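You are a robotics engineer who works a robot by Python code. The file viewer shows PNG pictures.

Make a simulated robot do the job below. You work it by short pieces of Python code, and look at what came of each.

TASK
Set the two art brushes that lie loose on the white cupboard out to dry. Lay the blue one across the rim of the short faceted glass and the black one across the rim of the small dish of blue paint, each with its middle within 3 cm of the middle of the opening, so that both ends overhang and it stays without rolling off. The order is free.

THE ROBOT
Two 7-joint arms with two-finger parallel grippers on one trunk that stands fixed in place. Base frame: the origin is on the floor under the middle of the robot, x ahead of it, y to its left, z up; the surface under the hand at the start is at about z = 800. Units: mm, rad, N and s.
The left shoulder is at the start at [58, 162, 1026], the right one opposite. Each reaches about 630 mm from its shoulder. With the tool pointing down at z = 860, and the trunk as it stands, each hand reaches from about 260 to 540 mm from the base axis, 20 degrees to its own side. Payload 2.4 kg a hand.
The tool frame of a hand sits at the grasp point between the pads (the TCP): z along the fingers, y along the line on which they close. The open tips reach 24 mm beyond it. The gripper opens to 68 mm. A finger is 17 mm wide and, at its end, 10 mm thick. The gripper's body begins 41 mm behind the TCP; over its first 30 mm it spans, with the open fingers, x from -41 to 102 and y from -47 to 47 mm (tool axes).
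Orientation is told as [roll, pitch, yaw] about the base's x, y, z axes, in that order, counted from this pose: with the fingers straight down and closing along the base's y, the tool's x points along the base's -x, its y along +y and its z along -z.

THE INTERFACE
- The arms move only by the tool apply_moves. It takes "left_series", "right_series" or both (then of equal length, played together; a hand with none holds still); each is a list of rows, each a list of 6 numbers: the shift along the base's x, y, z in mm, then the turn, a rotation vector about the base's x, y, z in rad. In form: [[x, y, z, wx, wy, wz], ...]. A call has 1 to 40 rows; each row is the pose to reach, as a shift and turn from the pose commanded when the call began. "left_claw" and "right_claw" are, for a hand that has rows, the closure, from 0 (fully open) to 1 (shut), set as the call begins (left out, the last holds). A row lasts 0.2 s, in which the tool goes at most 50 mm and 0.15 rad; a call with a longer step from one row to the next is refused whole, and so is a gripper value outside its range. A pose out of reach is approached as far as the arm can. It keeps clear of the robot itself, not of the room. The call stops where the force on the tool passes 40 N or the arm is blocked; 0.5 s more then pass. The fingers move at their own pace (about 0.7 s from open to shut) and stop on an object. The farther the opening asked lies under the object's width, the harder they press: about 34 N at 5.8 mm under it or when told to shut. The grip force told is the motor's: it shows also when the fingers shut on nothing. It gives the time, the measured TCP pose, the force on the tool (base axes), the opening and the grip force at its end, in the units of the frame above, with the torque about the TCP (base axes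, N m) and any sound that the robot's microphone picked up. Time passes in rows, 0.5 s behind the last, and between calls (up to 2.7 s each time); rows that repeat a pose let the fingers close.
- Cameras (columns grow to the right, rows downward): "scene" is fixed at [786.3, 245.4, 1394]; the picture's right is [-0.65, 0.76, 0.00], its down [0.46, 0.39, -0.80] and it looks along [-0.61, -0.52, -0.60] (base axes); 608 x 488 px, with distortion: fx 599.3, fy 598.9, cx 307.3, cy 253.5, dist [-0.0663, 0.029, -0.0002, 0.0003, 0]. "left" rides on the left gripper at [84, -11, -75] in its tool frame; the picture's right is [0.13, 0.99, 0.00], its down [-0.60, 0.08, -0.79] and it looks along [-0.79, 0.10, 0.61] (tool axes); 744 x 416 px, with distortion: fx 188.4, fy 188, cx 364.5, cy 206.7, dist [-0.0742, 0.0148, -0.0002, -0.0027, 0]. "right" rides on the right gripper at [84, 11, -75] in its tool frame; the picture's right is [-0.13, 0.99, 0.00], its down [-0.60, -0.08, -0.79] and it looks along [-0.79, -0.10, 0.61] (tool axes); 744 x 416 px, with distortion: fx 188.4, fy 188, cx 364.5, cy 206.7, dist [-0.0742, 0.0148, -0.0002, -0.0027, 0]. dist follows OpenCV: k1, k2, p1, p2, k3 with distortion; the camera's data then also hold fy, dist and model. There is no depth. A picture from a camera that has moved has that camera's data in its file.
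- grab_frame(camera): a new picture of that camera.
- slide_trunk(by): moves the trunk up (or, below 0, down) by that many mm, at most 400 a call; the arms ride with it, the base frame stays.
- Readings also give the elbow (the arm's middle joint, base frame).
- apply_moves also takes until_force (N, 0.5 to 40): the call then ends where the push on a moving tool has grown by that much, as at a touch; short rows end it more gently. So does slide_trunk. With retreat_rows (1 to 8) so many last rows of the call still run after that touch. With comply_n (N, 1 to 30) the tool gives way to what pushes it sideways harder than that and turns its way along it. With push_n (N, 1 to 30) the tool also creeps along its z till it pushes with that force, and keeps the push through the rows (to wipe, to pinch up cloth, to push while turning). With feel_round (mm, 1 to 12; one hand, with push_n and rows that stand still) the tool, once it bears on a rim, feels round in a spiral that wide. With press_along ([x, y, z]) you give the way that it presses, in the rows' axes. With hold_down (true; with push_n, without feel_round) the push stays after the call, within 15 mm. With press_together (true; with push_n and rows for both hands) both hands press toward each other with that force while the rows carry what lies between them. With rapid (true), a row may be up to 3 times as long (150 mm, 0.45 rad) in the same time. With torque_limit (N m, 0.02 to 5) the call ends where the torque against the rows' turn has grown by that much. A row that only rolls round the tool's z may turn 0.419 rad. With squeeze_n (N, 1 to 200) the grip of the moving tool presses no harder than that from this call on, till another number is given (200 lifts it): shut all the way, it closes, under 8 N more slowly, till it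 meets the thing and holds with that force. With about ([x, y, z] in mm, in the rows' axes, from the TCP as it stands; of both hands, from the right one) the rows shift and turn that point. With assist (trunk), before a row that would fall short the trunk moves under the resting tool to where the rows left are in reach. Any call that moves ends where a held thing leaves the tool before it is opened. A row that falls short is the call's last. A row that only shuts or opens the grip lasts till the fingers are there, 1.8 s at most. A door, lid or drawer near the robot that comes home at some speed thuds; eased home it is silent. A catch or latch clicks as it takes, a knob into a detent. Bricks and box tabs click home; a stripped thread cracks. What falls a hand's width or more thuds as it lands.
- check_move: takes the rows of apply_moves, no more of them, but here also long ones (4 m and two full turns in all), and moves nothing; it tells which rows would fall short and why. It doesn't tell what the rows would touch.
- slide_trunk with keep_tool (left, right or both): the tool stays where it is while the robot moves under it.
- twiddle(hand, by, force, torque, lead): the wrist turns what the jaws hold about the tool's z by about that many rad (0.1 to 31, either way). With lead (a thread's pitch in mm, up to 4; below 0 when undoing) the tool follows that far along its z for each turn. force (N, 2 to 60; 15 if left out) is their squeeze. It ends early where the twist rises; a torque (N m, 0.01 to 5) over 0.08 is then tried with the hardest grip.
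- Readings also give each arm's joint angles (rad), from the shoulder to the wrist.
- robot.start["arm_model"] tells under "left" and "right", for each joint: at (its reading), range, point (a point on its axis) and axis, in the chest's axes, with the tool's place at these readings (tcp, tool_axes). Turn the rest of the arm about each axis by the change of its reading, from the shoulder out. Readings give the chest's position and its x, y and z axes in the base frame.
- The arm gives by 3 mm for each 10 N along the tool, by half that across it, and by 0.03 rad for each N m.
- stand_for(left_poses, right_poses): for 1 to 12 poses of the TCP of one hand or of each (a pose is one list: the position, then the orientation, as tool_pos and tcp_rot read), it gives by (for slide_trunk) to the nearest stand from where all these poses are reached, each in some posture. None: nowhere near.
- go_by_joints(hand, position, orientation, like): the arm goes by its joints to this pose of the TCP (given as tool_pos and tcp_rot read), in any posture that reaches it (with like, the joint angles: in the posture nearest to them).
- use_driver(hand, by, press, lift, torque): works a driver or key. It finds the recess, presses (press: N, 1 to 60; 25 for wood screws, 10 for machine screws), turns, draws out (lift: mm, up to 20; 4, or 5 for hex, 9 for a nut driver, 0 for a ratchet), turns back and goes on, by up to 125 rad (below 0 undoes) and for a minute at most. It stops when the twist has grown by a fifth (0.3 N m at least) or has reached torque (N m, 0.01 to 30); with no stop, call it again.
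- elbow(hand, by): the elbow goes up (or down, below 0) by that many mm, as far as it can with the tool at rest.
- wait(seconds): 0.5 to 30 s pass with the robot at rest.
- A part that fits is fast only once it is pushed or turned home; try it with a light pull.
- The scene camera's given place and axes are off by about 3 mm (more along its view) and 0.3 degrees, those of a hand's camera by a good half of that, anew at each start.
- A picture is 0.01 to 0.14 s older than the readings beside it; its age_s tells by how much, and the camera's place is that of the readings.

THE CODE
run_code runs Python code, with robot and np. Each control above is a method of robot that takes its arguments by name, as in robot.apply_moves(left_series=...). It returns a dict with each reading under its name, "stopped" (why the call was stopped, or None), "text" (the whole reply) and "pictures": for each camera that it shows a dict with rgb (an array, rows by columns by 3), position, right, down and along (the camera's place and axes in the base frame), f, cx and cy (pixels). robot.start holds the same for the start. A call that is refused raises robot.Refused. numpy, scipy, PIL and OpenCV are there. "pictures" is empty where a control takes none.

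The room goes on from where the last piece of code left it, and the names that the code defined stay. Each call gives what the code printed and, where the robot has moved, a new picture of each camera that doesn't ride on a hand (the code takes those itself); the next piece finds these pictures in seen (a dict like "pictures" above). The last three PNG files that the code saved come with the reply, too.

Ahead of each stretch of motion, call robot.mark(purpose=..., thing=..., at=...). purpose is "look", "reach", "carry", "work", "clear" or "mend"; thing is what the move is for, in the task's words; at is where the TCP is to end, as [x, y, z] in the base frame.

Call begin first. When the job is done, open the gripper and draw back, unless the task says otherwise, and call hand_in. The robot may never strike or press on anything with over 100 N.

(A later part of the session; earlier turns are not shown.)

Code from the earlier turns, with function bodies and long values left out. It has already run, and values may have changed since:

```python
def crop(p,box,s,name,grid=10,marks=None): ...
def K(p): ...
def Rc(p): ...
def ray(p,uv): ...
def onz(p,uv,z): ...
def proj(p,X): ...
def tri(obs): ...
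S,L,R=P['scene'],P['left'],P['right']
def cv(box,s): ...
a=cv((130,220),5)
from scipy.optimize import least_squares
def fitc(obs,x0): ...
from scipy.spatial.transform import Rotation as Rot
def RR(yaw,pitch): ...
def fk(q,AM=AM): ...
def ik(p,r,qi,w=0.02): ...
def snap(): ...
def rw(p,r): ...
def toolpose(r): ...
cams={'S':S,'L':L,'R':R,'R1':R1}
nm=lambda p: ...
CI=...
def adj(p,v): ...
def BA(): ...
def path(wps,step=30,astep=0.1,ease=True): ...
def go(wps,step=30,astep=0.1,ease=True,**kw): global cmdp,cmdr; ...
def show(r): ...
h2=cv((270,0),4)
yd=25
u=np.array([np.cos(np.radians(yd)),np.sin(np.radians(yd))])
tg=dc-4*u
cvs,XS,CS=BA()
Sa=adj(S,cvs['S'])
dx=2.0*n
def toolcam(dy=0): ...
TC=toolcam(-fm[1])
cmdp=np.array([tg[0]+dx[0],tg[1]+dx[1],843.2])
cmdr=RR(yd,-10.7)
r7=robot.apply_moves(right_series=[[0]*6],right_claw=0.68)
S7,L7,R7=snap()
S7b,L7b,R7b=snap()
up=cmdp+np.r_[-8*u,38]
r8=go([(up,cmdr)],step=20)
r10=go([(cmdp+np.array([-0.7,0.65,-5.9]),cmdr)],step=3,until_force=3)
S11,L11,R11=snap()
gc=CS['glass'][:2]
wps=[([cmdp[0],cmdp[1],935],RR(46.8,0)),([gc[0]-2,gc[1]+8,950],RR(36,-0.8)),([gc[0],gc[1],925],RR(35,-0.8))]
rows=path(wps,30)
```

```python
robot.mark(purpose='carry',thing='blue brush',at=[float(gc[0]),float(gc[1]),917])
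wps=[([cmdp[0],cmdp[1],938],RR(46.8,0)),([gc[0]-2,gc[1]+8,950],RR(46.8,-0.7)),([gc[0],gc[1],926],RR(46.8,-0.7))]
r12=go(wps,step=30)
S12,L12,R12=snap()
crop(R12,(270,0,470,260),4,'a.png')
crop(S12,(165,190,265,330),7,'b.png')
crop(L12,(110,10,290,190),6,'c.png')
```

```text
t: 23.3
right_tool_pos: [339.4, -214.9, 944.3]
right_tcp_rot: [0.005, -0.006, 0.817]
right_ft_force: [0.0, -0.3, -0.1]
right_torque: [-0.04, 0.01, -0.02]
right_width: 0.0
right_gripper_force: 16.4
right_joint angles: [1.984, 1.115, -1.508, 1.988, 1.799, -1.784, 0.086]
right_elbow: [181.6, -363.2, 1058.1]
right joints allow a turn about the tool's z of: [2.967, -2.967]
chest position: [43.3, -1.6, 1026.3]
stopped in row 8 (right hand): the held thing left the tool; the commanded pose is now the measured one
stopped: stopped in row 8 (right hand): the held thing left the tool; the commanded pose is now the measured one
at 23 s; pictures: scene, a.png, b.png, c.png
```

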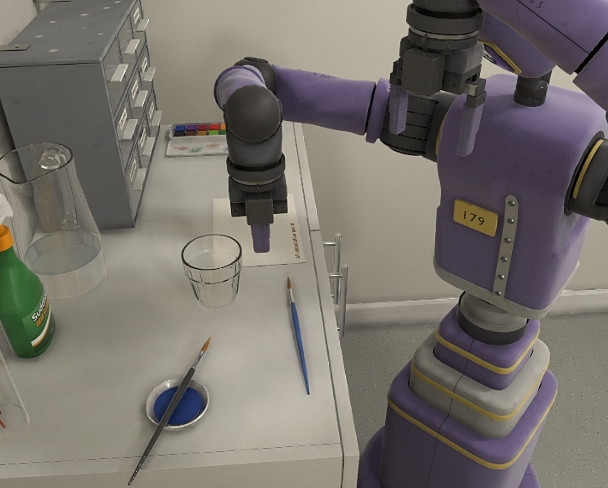

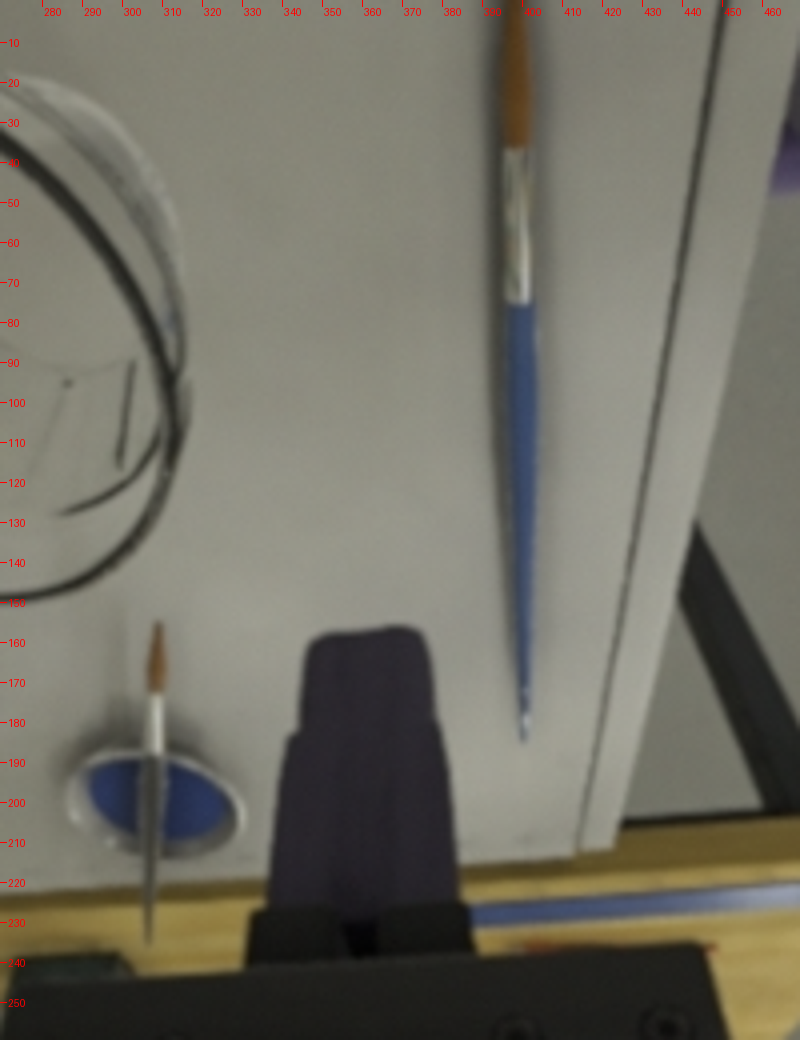

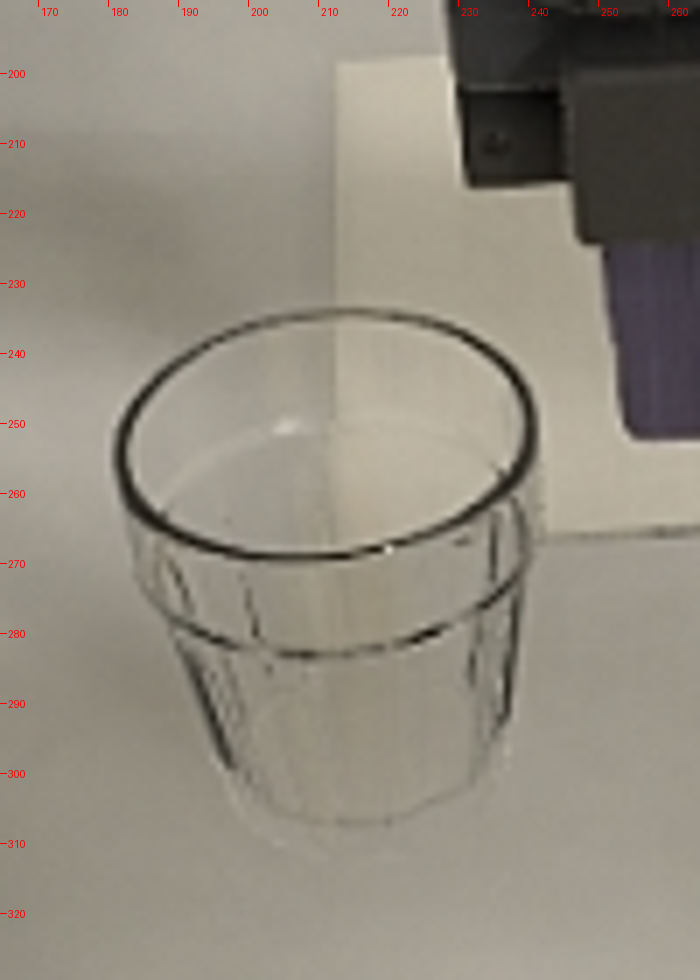

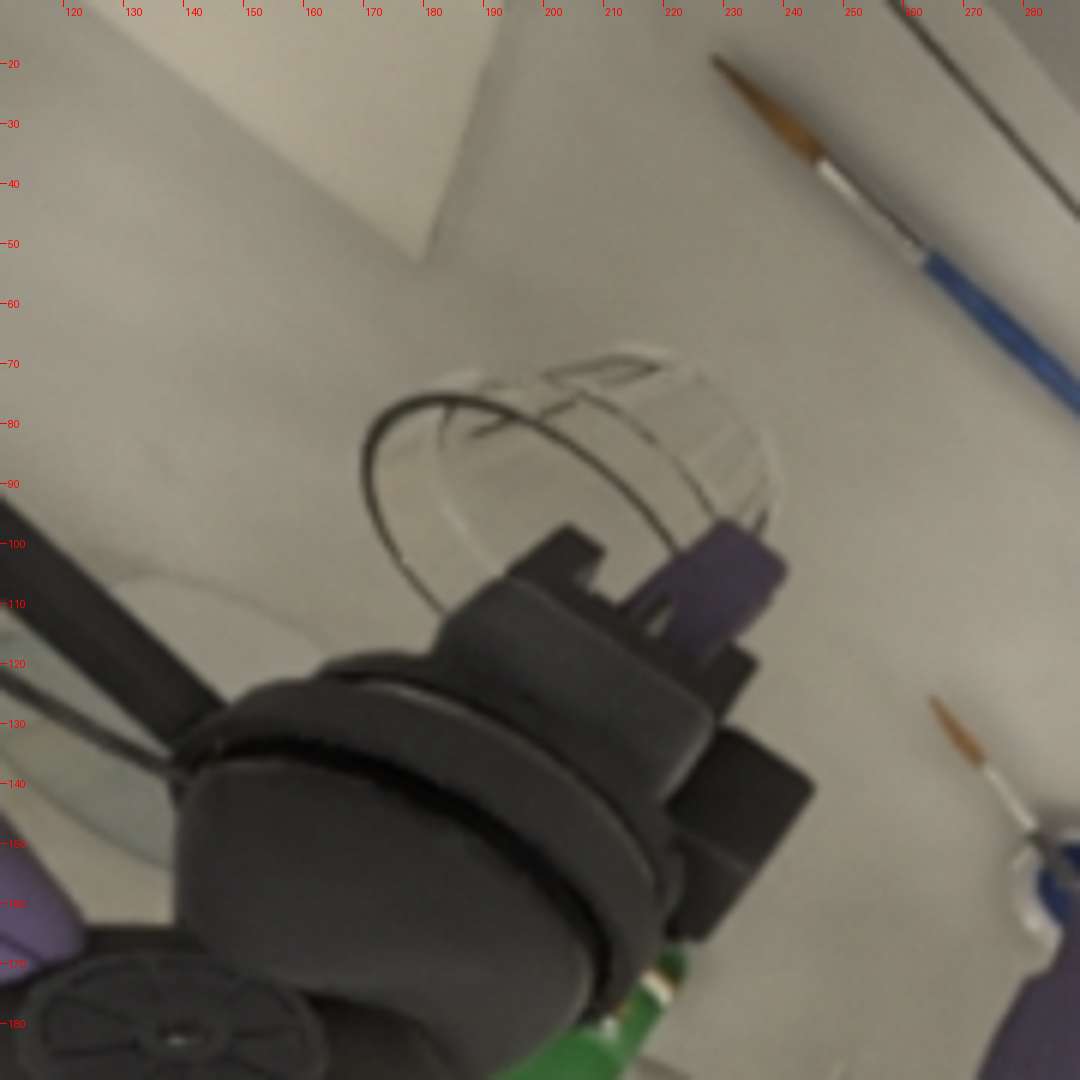

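```python
print(r12['text'])
S13,L13,R13=snap()
crop(S13,(260,265,350,405),7,'a.png')
crop(L13,(210,0,360,140),7,'b.png')
crop(R13,(130,0,330,170),6,'c.png')
```

```text
t: 23.3
left_tool_pos: [276.1, -22.7, 1136.6]
left_tcp_rot: [0.003, 0.001, 0.003]
left_ft_force: [0.1, 0.4, 0.3]
left_torque: [0.04, -0.04, -0.02]
left_width: 67.8
left_gripper_force: 0.0
left_joint angles: [2.48, 0.129, -1.316, 1.316, 2.279, -2.016, 1.457]
left_elbow: [230.8, 168.1, 1193.6]
right_tool_pos: [339.4, -214.9, 944.3]
right_tcp_rot: [0.005, -0.006, 0.817]
right_ft_force: [0.0, -0.3, -0.1]
right_torque: [-0.04, 0.01, -0.02]
right_width: 0.0
right_gripper_force: 16.4
right_joint angles: [1.984, 1.115, -1.508, 1.988, 1.799, -1.784, 0.086]
right_elbow: [181.6, -363.2, 1058.1]
right joints allow a turn about the tool's z of: [2.967, -2.967]
trunk travel left (down, up): [-239.0, 611.0]
chest position: [43.3, -1.6, 1026.3]
chest axes: [[0.9872, 0.0003, -0.1595], [0.0, 1.0, 0.0022], [0.1595, -0.0022, 0.9872]]
stopped in row 8 (right hand): the held thing left the tool; the commanded pose is now the measured one
at 23 s; pictures: a.png, b.png, c.png
```

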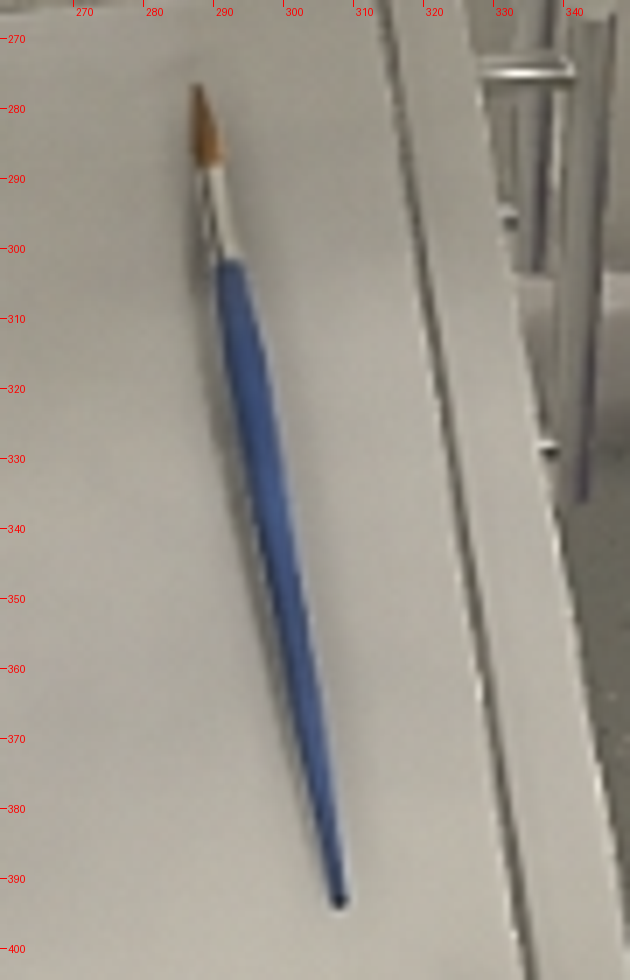

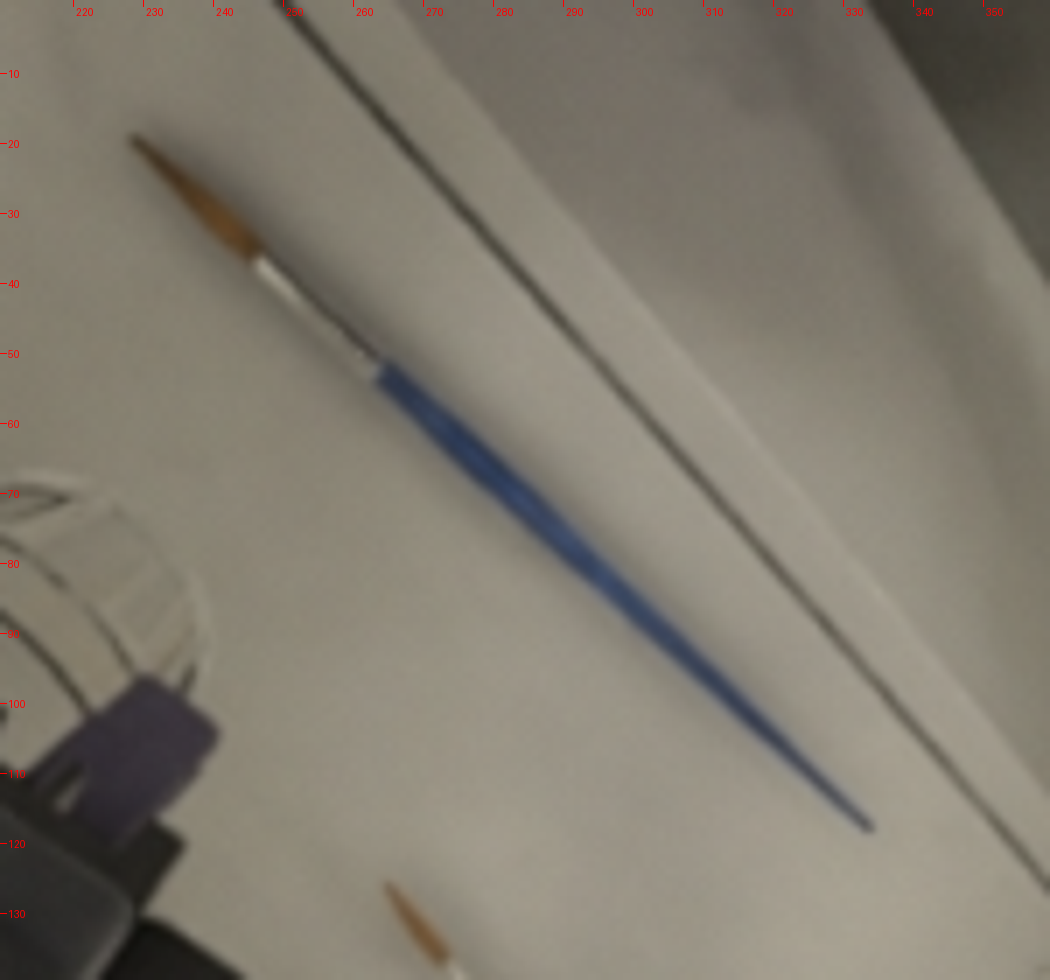

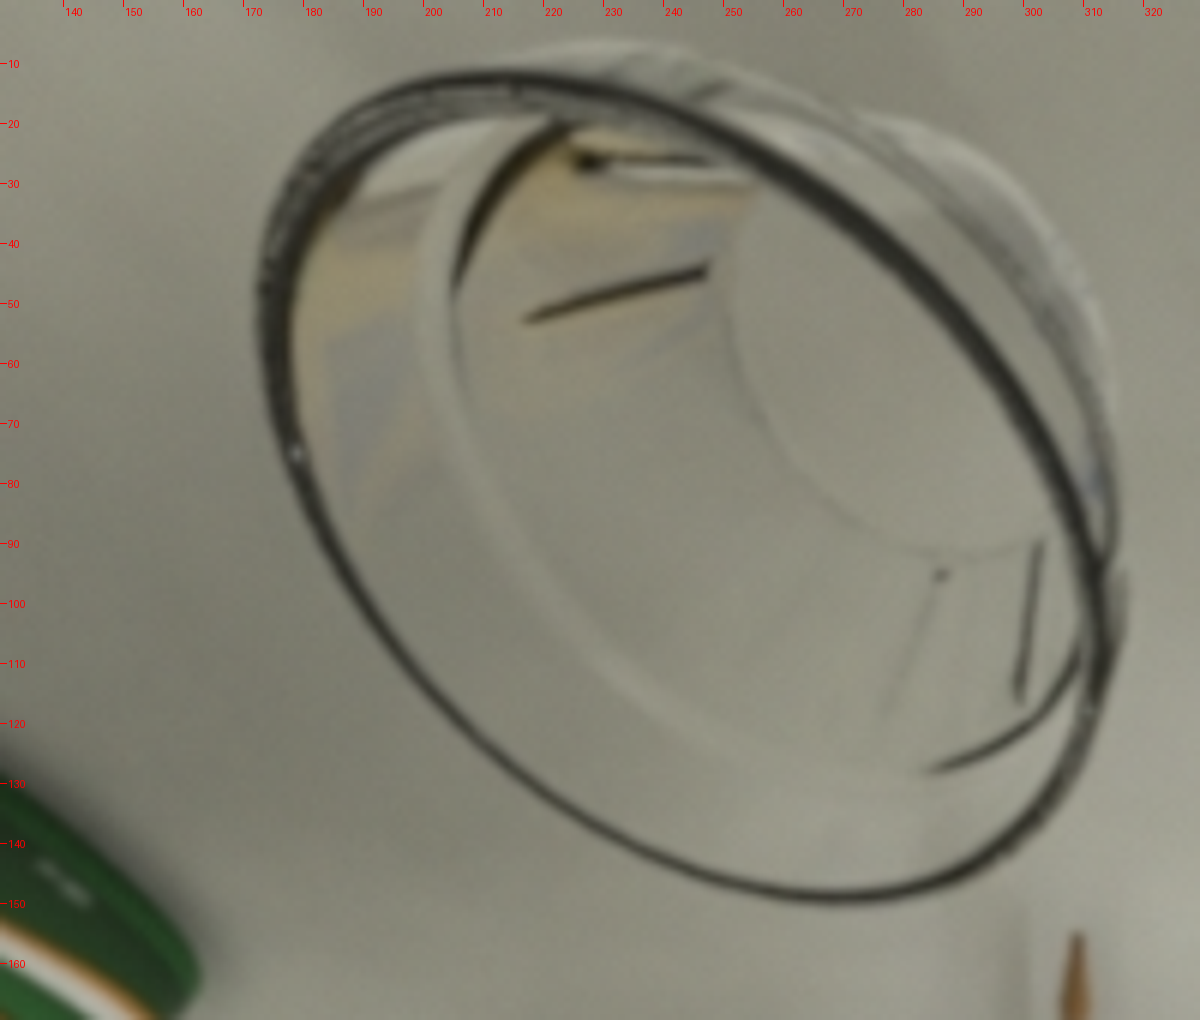

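```python
m=cv((260,265),7);m2=cv((130,0),6)
bt=onz(Sa,m(197,84),XS['bl_tip'][2]);be=onz(Sa,m(340,907),XS['bl_end'][2])
ub=(be-bt)[:2];Lb=np.linalg.norm(ub);ub/=Lb;yb=np.degrees(np.arctan2(ub[1],ub[0]));gp=bt[:2]+ub*107
print(bt,be,Lb,yb,gp, onz(Sa,a(838,289),XS['bl_tip'][2]),onz(Sa,a(933,882),XS['bl_end'][2]))
cams['R13']=R13
rim13=[m2(*q) for q in [(273,320),(298,455),(350,590),(450,718),(580,823),(720,883),(850,900),(970,870),(1055,785),(1098,660),(1075,520),(990,355),(870,230),(730,137)]]
CI['glass']+=[('R13',q) for q in rim13]
cvs,XS,CS=BA();print(CS,cvs['R13'])
cmdp=np.array(r12['right_tool_pos']);cmdr=Rot.from_euler('xyz',r12['right_tcp_rot'])
robot.mark(purpose='mend',thing='blue brush',at=[float(gp[0]),float(gp[1]),824.3])
r14=go([([gp[0],gp[1],915],RR(yb,0)),([gp[0],gp[1],830],RR(yb,0))],step=30,right_claw=0.58)
S14,L14,R14=snap()
crop(R14,(270,0,470,260),4,'a.png')
crop(S14,(260,270,350,410),7,'b.png')
```

```text
[ 258.996 -242.4    806.024] [410.551 -72.721 800.264] 227.50821584739037 48.22921680455022 [ 330.274 -162.597] [ 251.016 -229.993  806.024] [406.278 -63.186 800.264]
cost 26.418992387565403 245
{'glass': array([ 361.174, -293.485,  889.457,   41.014]), 'dish': array([ 531.496, -178.943,  814.178,   38.626]), 'paint': array([ 531.653, -178.923,  809.11 ,   29.497])} [-1.492  1.463 -1.244  0.001  0.004  0.   ]
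t: 25.1
right_tool_pos: [331.6, -161.2, 829.8]
right_tcp_rot: [-0.001, -0.002, 0.838]
right_ft_force: [0.2, 0.4, -0.1]
right_torque: [-0.01, 0.0, -0.02]
right_width: 29.1
right_gripper_force: 0.0
right_joint angles: [1.691, 0.995, -1.641, 2.131, 1.494, -1.496, 0.302]
right_elbow: [210.8, -349.4, 1015.6]
right joints allow a turn about the tool's z of: [2.618, -3.142]
chest position: [44.1, -1.0, 1025.4]
stopped: None
at 25 s; pictures: scene, a.png, b.png
```

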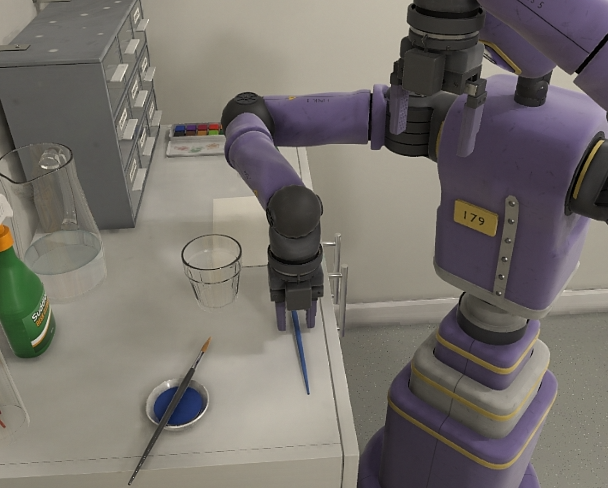

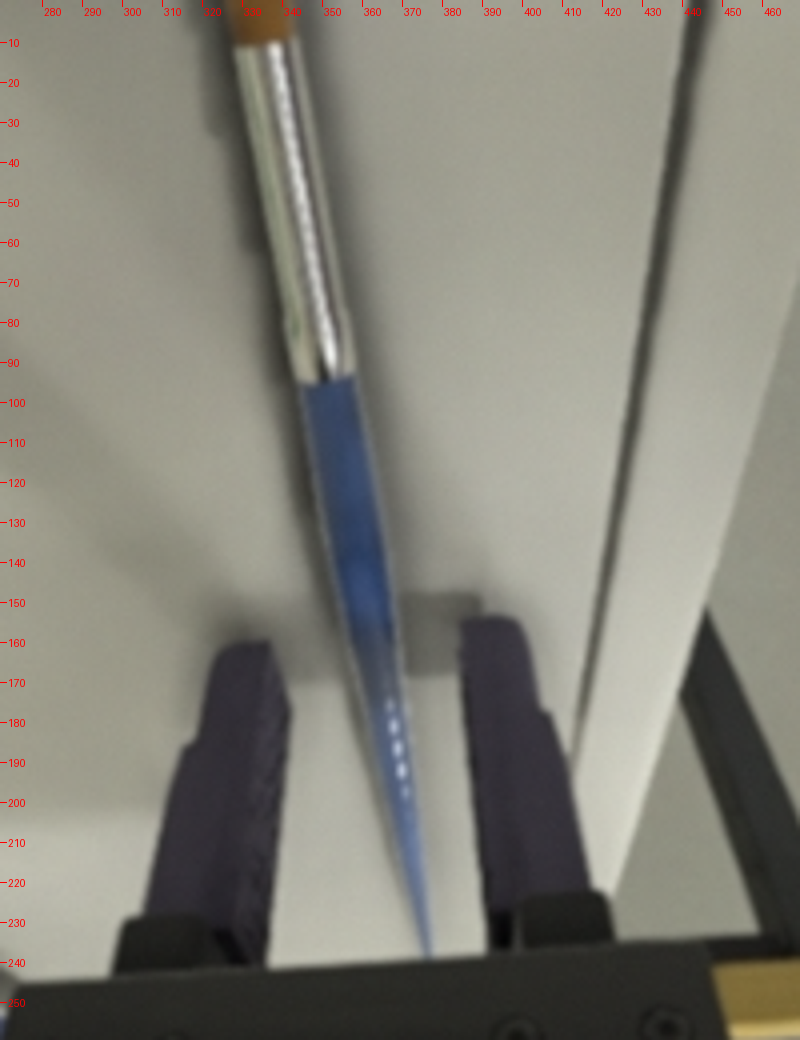

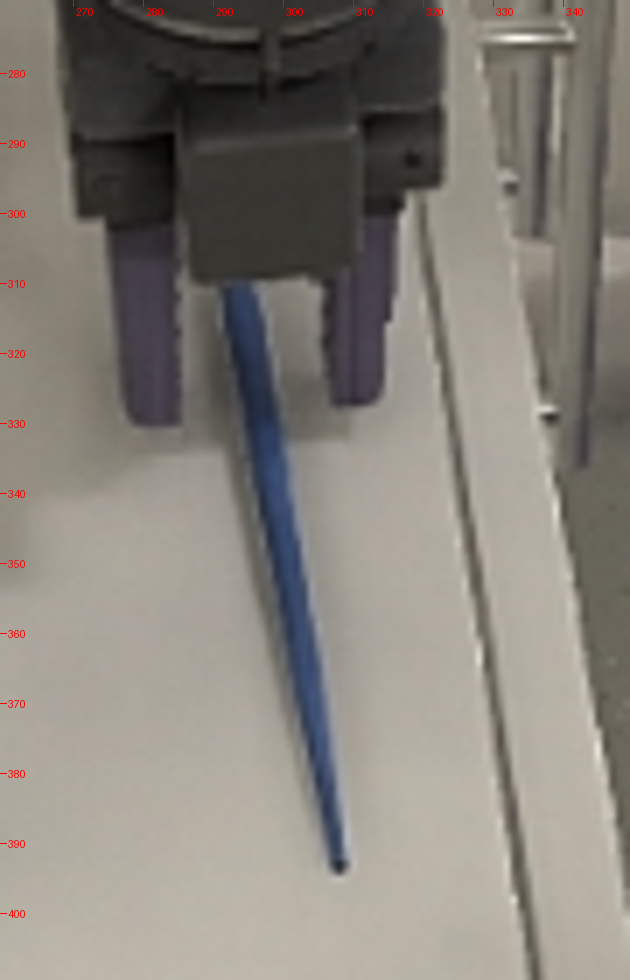

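```python
nb=np.array([-ub[1],ub[0]]);dx=1.1*nb
zs=[-2.5,-4.5,-5.5,-6.3,-7.1,-7.9,-8.7,-9.5,-10.3]
r15=robot.apply_moves(right_series=[[dx[0],dx[1],z,0,0,0] for z in zs],until_force=2.0);show(r15)
S15,L15,R15=snap()
crop(R15,(300,90,420,240),7,'a.png')
crop(S15,(260,270,350,410),7,'b.png')
```

```text
t: 26.9
right_tool_pos: [330.7, -162.0, 823.5]
right_tcp_rot: [-0.003, -0.002, 0.838]
right_ft_force: [-0.7, -0.7, 0.4]
right_torque: [0.04, 0.02, 0.0]
right_width: 29.1
right_gripper_force: 0.0
right_joint angles: [1.676, 0.995, -1.646, 2.129, 1.475, -1.484, 0.304]
right_elbow: [209.1, -349.0, 1016.0]
right joints allow a turn about the tool's z of: [2.618, -3.316]
chest position: [44.1, -1.1, 1025.4]
stopped in row 6 (right hand): the force on the tool changed by as much as was asked; the commanded pose now lies on the row's line, as far along as the tool got
stopped: stopped in row 6 (right hand): the force on the tool changed by as much as was asked; the commanded pose now lies on the row's line, as far along as the tool got
at 27 s; pictures: scene, a.png, b.png
```

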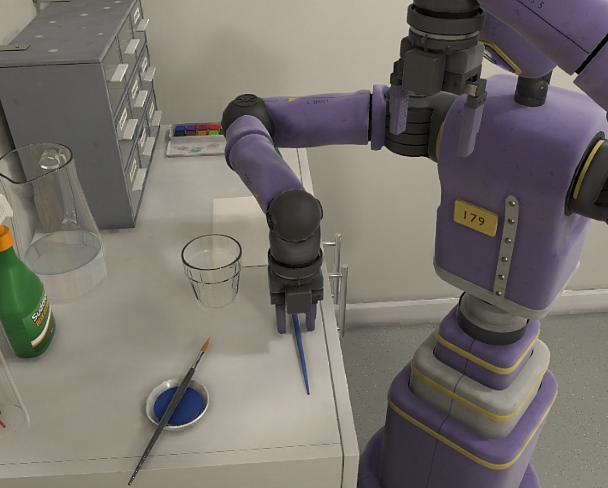

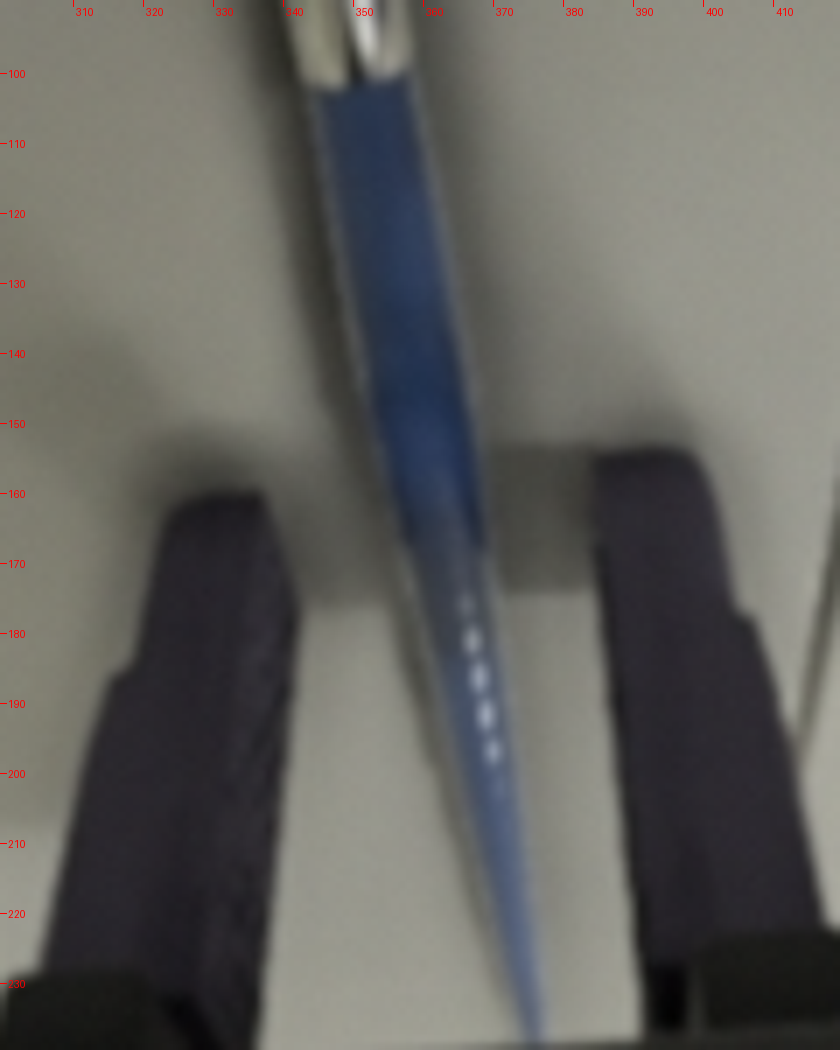

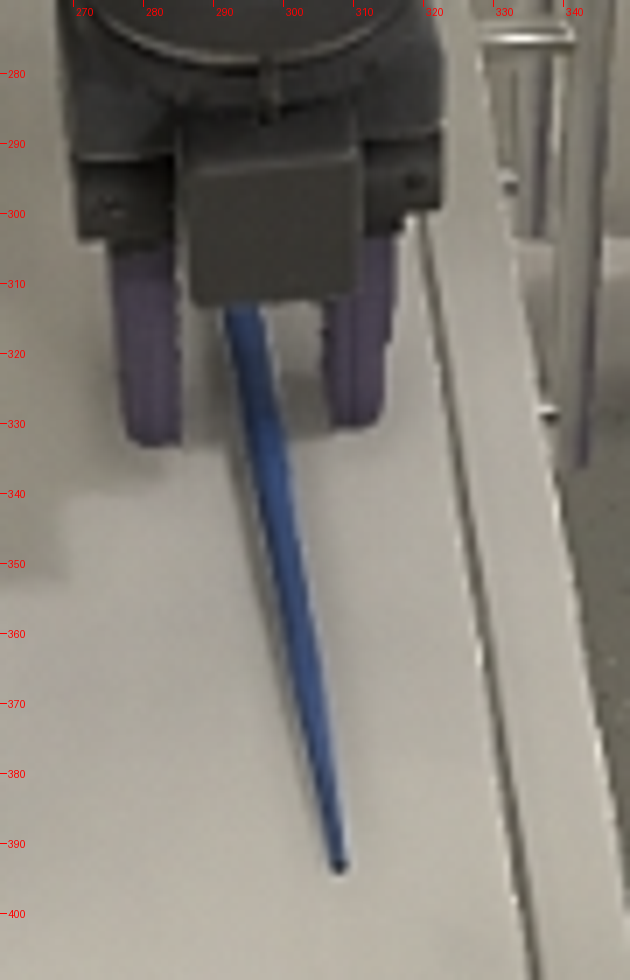

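```python
cmdp=np.array([gp[0]+dx[0]+0.8,gp[1]+dx[1]+0.4,823.3])
r16=robot.apply_moves(right_series=[[0,0,-0.2,0,0,0]],right_claw=1.0,squeeze_n=7);show(r16)
S16,L16,R16=snap()
crop(R16,(270,0,470,260),4,'a.png')
crop(S16,(260,270,350,410),7,'b.png')
```

```text
t: 28.6
right_tool_pos: [330.3, -161.8, 823.4]
right_tcp_rot: [0.003, 0.001, 0.842]
right_ft_force: [0.2, -0.2, 2.6]
right_torque: [-0.01, 0.02, -0.01]
right_width: 7.7
right_gripper_force: 14.6
right_joint angles: [1.672, 0.995, -1.644, 2.126, 1.482, -1.484, 0.293]
right_elbow: [208.8, -348.0, 1012.1]
right joints allow a turn about the tool's z of: [2.618, -3.316]
chest position: [43.9, -1.2, 1025.5]
stopped: None
at 29 s; pictures: scene, a.png, b.png
```

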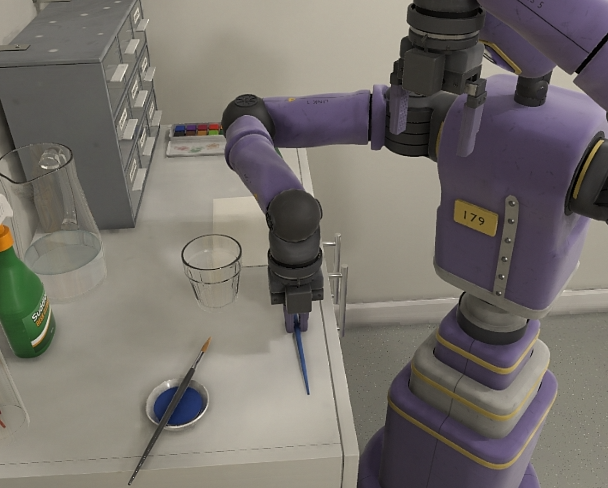

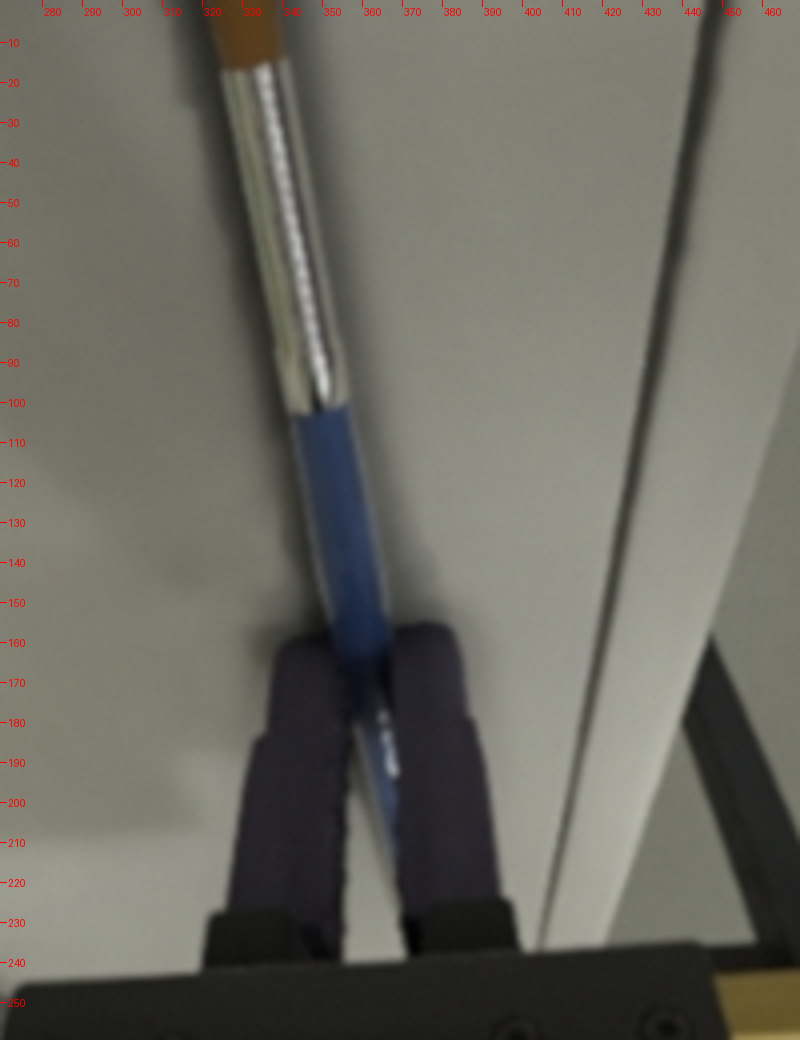

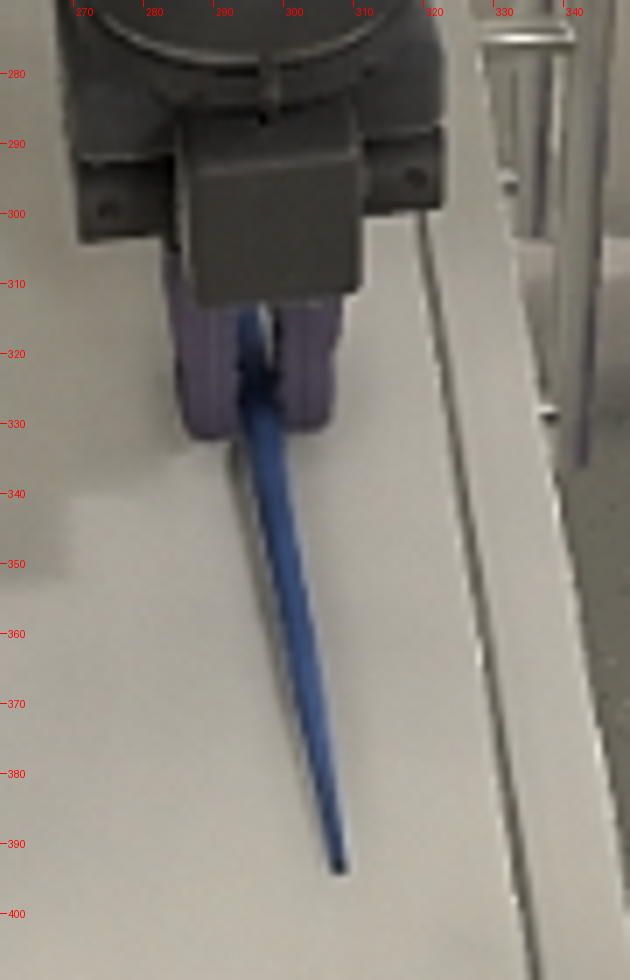

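```python
gc=CS['glass'][:2]
cmdp=np.array([330.4,-161.8,823.0])
robot.mark(purpose='carry',thing='blue brush',at=[float(gc[0]),float(gc[1]),914])
r17=go([(cmdp+np.array([0,0,22]),cmdr)],step=12)
S17,L17,R17=snap()
crop(R17,(270,0,470,260),4,'a.png')
crop(S17,(260,250,350,410),6,'b.png')
```

```text
t: 29.5
right_tool_pos: [331.1, -161.0, 845.3]
right_tcp_rot: [0.004, 0.001, 0.842]
right_ft_force: [0.6, 0.0, 0.1]
right_torque: [-0.02, 0.0, 0.01]
right_width: 7.7
right_gripper_force: 15.3
right_joint angles: [1.719, 1.0, -1.604, 2.135, 1.546, -1.538, 0.291]
right_elbow: [211.2, -348.5, 1021.9]
right joints allow a turn about the tool's z of: [2.618, -3.142]
chest position: [44.0, -1.1, 1025.4]
stopped: None
at 30 s; pictures: scene, a.png, b.png
```

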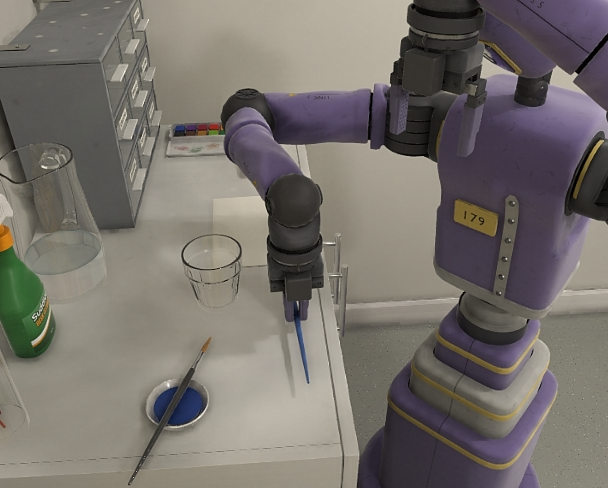

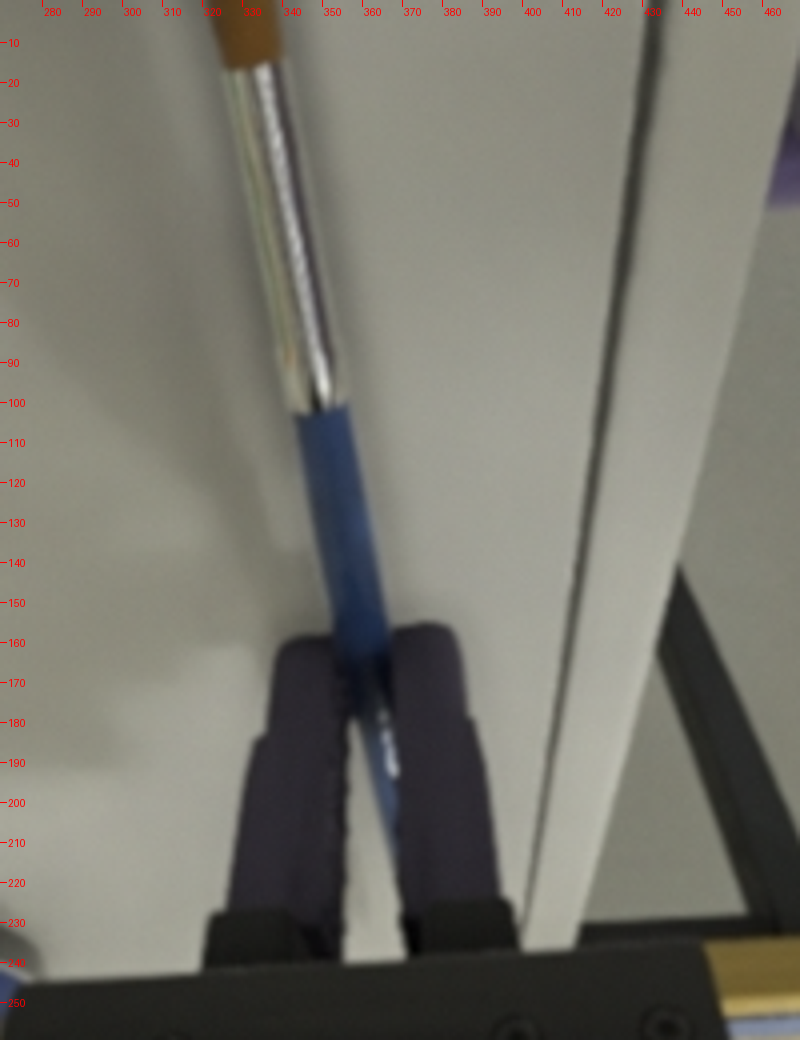

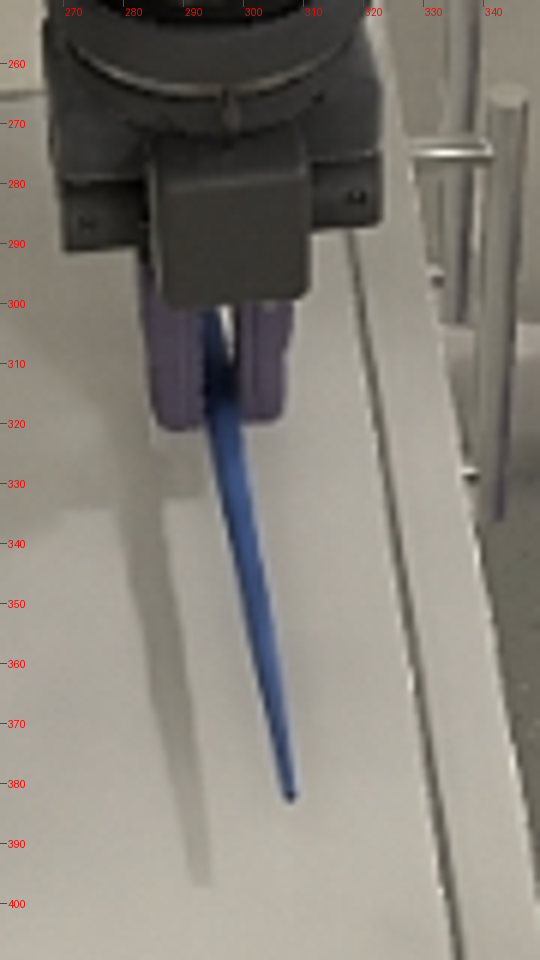

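```python
tg=gc-1.5*ub
wps=[([cmdp[0],cmdp[1],934],RR(yb,0)),([tg[0]-2,tg[1]+8,942],RR(yb,-0.6)),([tg[0],tg[1],923],RR(yb,-0.6))]
print((path(wps,24)[:,:3]+cmdp).round())
r18=go(wps,step=24)
S18,L18,R18=snap()
crop(R18,(270,0,470,260),4,'a.png')
crop(S18,(165,190,265,330),7,'b.png')
crop(L18,(110,10,290,190),6,'c.png')
```

```text
[[ 330. -162.  848.]
 [ 330. -162.  857.]
 [ 330. -162.  870.]
 [ 331. -162.  887.]
 [ 331. -166.  907.]
 [ 334. -178.  924.]
 [ 338. -198.  934.]
 [ 343. -220.  938.]
 [ 348. -241.  939.]
 [ 352. -261.  939.]
 [ 356. -277.  938.]
 [ 359. -289.  933.]
 [ 360. -293.  926.]
 [ 360. -295.  923.]]
t: 32.7
right_tool_pos: [359.6, -293.8, 923.4]
right_tcp_rot: [0.005, -0.012, 0.845]
right_ft_force: [-0.1, -0.3, -0.1]
right_torque: [0.01, -0.01, -0.02]
right_width: 7.7
right_gripper_force: 14.5
right_joint angles: [1.843, 1.251, -1.433, 1.778, 1.663, -1.792, -0.305]
right_elbow: [159.6, -380.2, 1038.6]
right joints allow a turn about the tool's z of: [3.316, -2.618]
chest position: [42.9, -1.7, 1026.1]
stopped: None
at 33 s; pictures: scene, a.png, b.png, c.png
```

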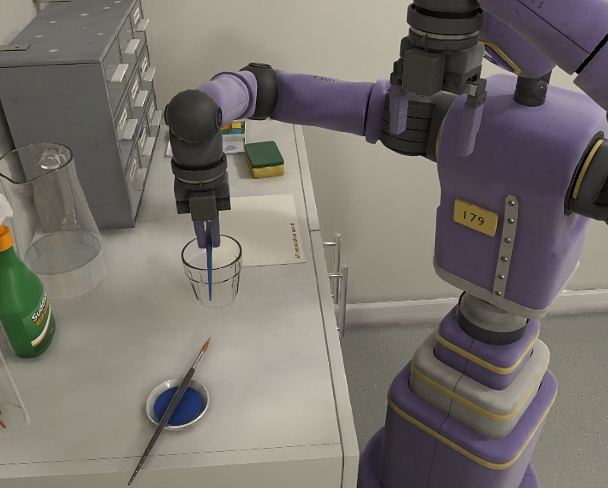

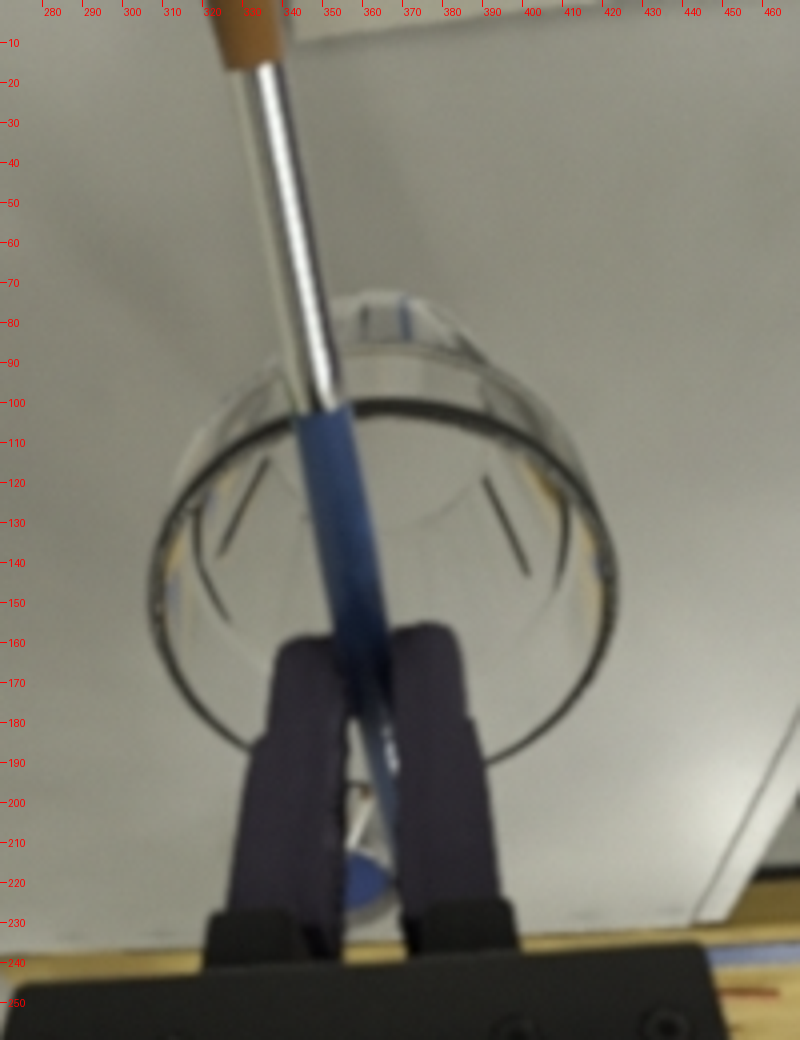

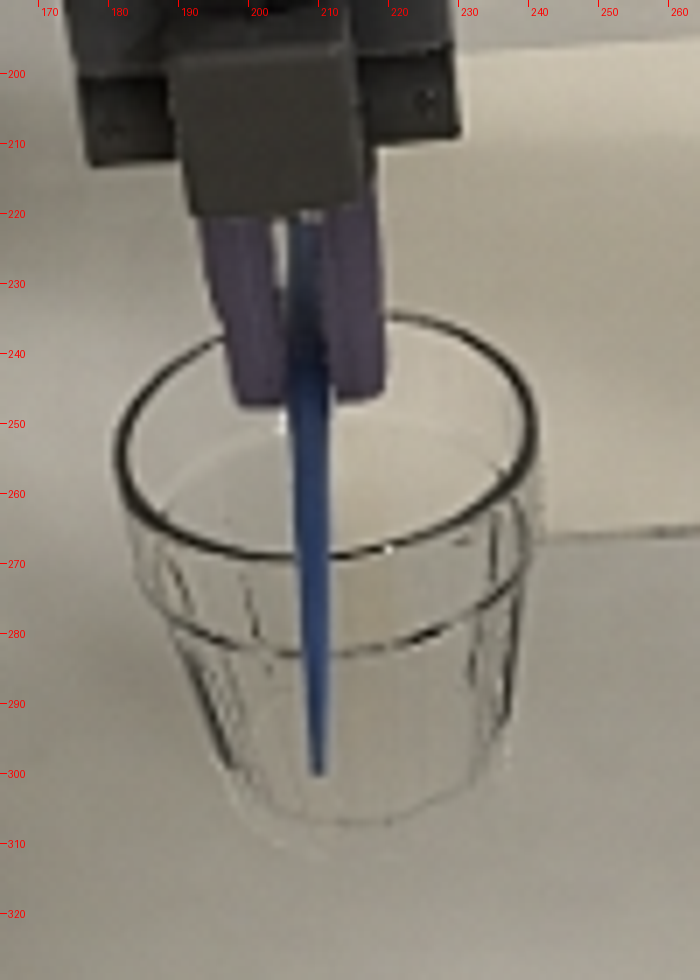

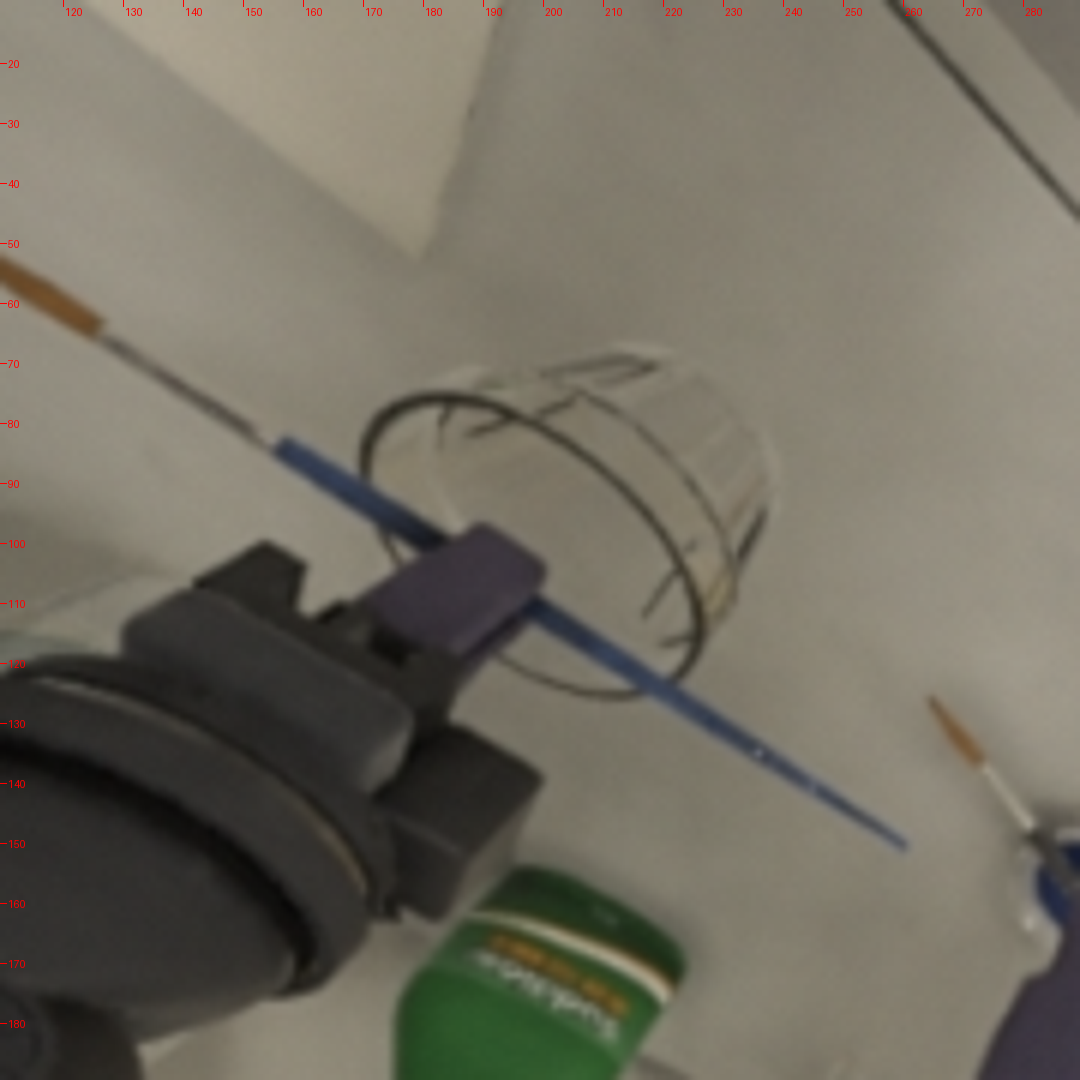

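```python
Sa=adj(S,cvs['S']);La=adj(L,cvs['L'])
kk=cv((165,190),7);ll=cv((110,10),6)
E,e=tri([(Sa,kk(318,775)),(La,ll(908,849))]);print('end',E,e,(E[:2]-gc)@nb,(E[:2]-gc)@ub)
for z in (900,903,906):
    Q=onz(Sa,kk(309.5,420),z);print(z,Q,(Q[:2]-gc)@nb)
Q=np.array([onz(Sa,kk(*q),889.5) for q in [(120,460),(140,403),(200,352),(420,320),(495,358),(533,425),(505,485),(430,533),(350,555),(250,557),(160,523)]])
s=least_squares(lambda x:np.linalg.norm(Q[:,:2]-x[:2],axis=1)-x[2],[360,-290,41]).x;print('scene rim',s,(s[:2]-gc)@nb)
tp18,tR18=toolpose(r18)
W=dict(R18);W['position']=tp18+tR18@TC['position']
rim18=[h2(*q) for q in [(156,590),(175,515),(230,452),(385,406),(460,418),(540,458),(592,520),(610,590),(590,670),(530,738),(225,733),(175,670)]]
for z in (888,890,892,894):
    Q=np.array([onz(W,q,z) for q in rim18]);s=least_squares(lambda x:np.linalg.norm(Q[:,:2]-x[:2],axis=1)-x[2],[360,-290,41]).x
    print(z,s,tR18.T@(np.r_[s[:2],z]-tp18))
```

```text
end [ 441.051 -207.244  901.908] [array([-0.6, -0.6]), array([ 0.5, -0.2])] -2.1239508376884233 117.53047437579731
900 [ 369.902 -287.116  900.   ] -2.2669035552381045
903 [ 372.421 -283.891  903.   ] -1.9977230173844742
906 [ 374.94  -280.667  906.   ] -1.7285424795308029
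scene rim [ 361.645 -292.601   40.828] 0.23703541120390834
888 [ 359.681 -290.921   40.598] [-1.782  1.673 35.433]
890 [ 358.482 -291.985   39.857] [-0.215  1.874 33.415]
892 [ 357.283 -293.049   39.115] [ 1.353  2.075 31.397]
894 [ 356.084 -294.113   38.373] [ 2.92   2.276 29.379]
at 33 s; pictures: none, as the robot has not moved
```

```python
dx=1.9*nb
zs=[-3,-5.5,-7,-7.8,-8.5,-9.2,-9.9,-10.6,-11.3,-12,-12.7,-13.4,-14.1,-14.8]
rows=[[dx[0]*min(1,(i+1)/2),dx[1]*min(1,(i+1)/2),z,0,0,0] for i,z in enumerate(zs)]
last=list(rows[-1]);last[2]+=0.1
r19=robot.apply_moves(right_series=rows+[last],until_force=1.5,retreat_rows=1);show(r19)
S19,L19,R19=snap()
crop(R19,(270,0,470,260),4,'a.png')
crop(S19,(165,190,265,330),7,'b.png')
crop(L19,(90,10,290,190),6,'c.png')
```

```text
t: 35.4
right_tool_pos: [358.2, -292.1, 912.9]
right_tcp_rot: [0.005, -0.012, 0.845]
right_ft_force: [-0.1, 0.0, 0.3]
right_torque: [0.03, 0.04, 0.01]
right_width: 7.7
right_gripper_force: 14.6
right_joint angles: [1.854, 1.264, -1.492, 1.803, 1.658, -1.744, -0.295]
right_elbow: [151.7, -381.7, 1038.4]
right joints allow a turn about the tool's z of: [3.316, -2.618]
a touch in row 9; it went on from row 15
chest position: [42.8, -1.6, 1027.8]
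stopped: None
at 35 s; pictures: scene, a.png, b.png, c.png
```

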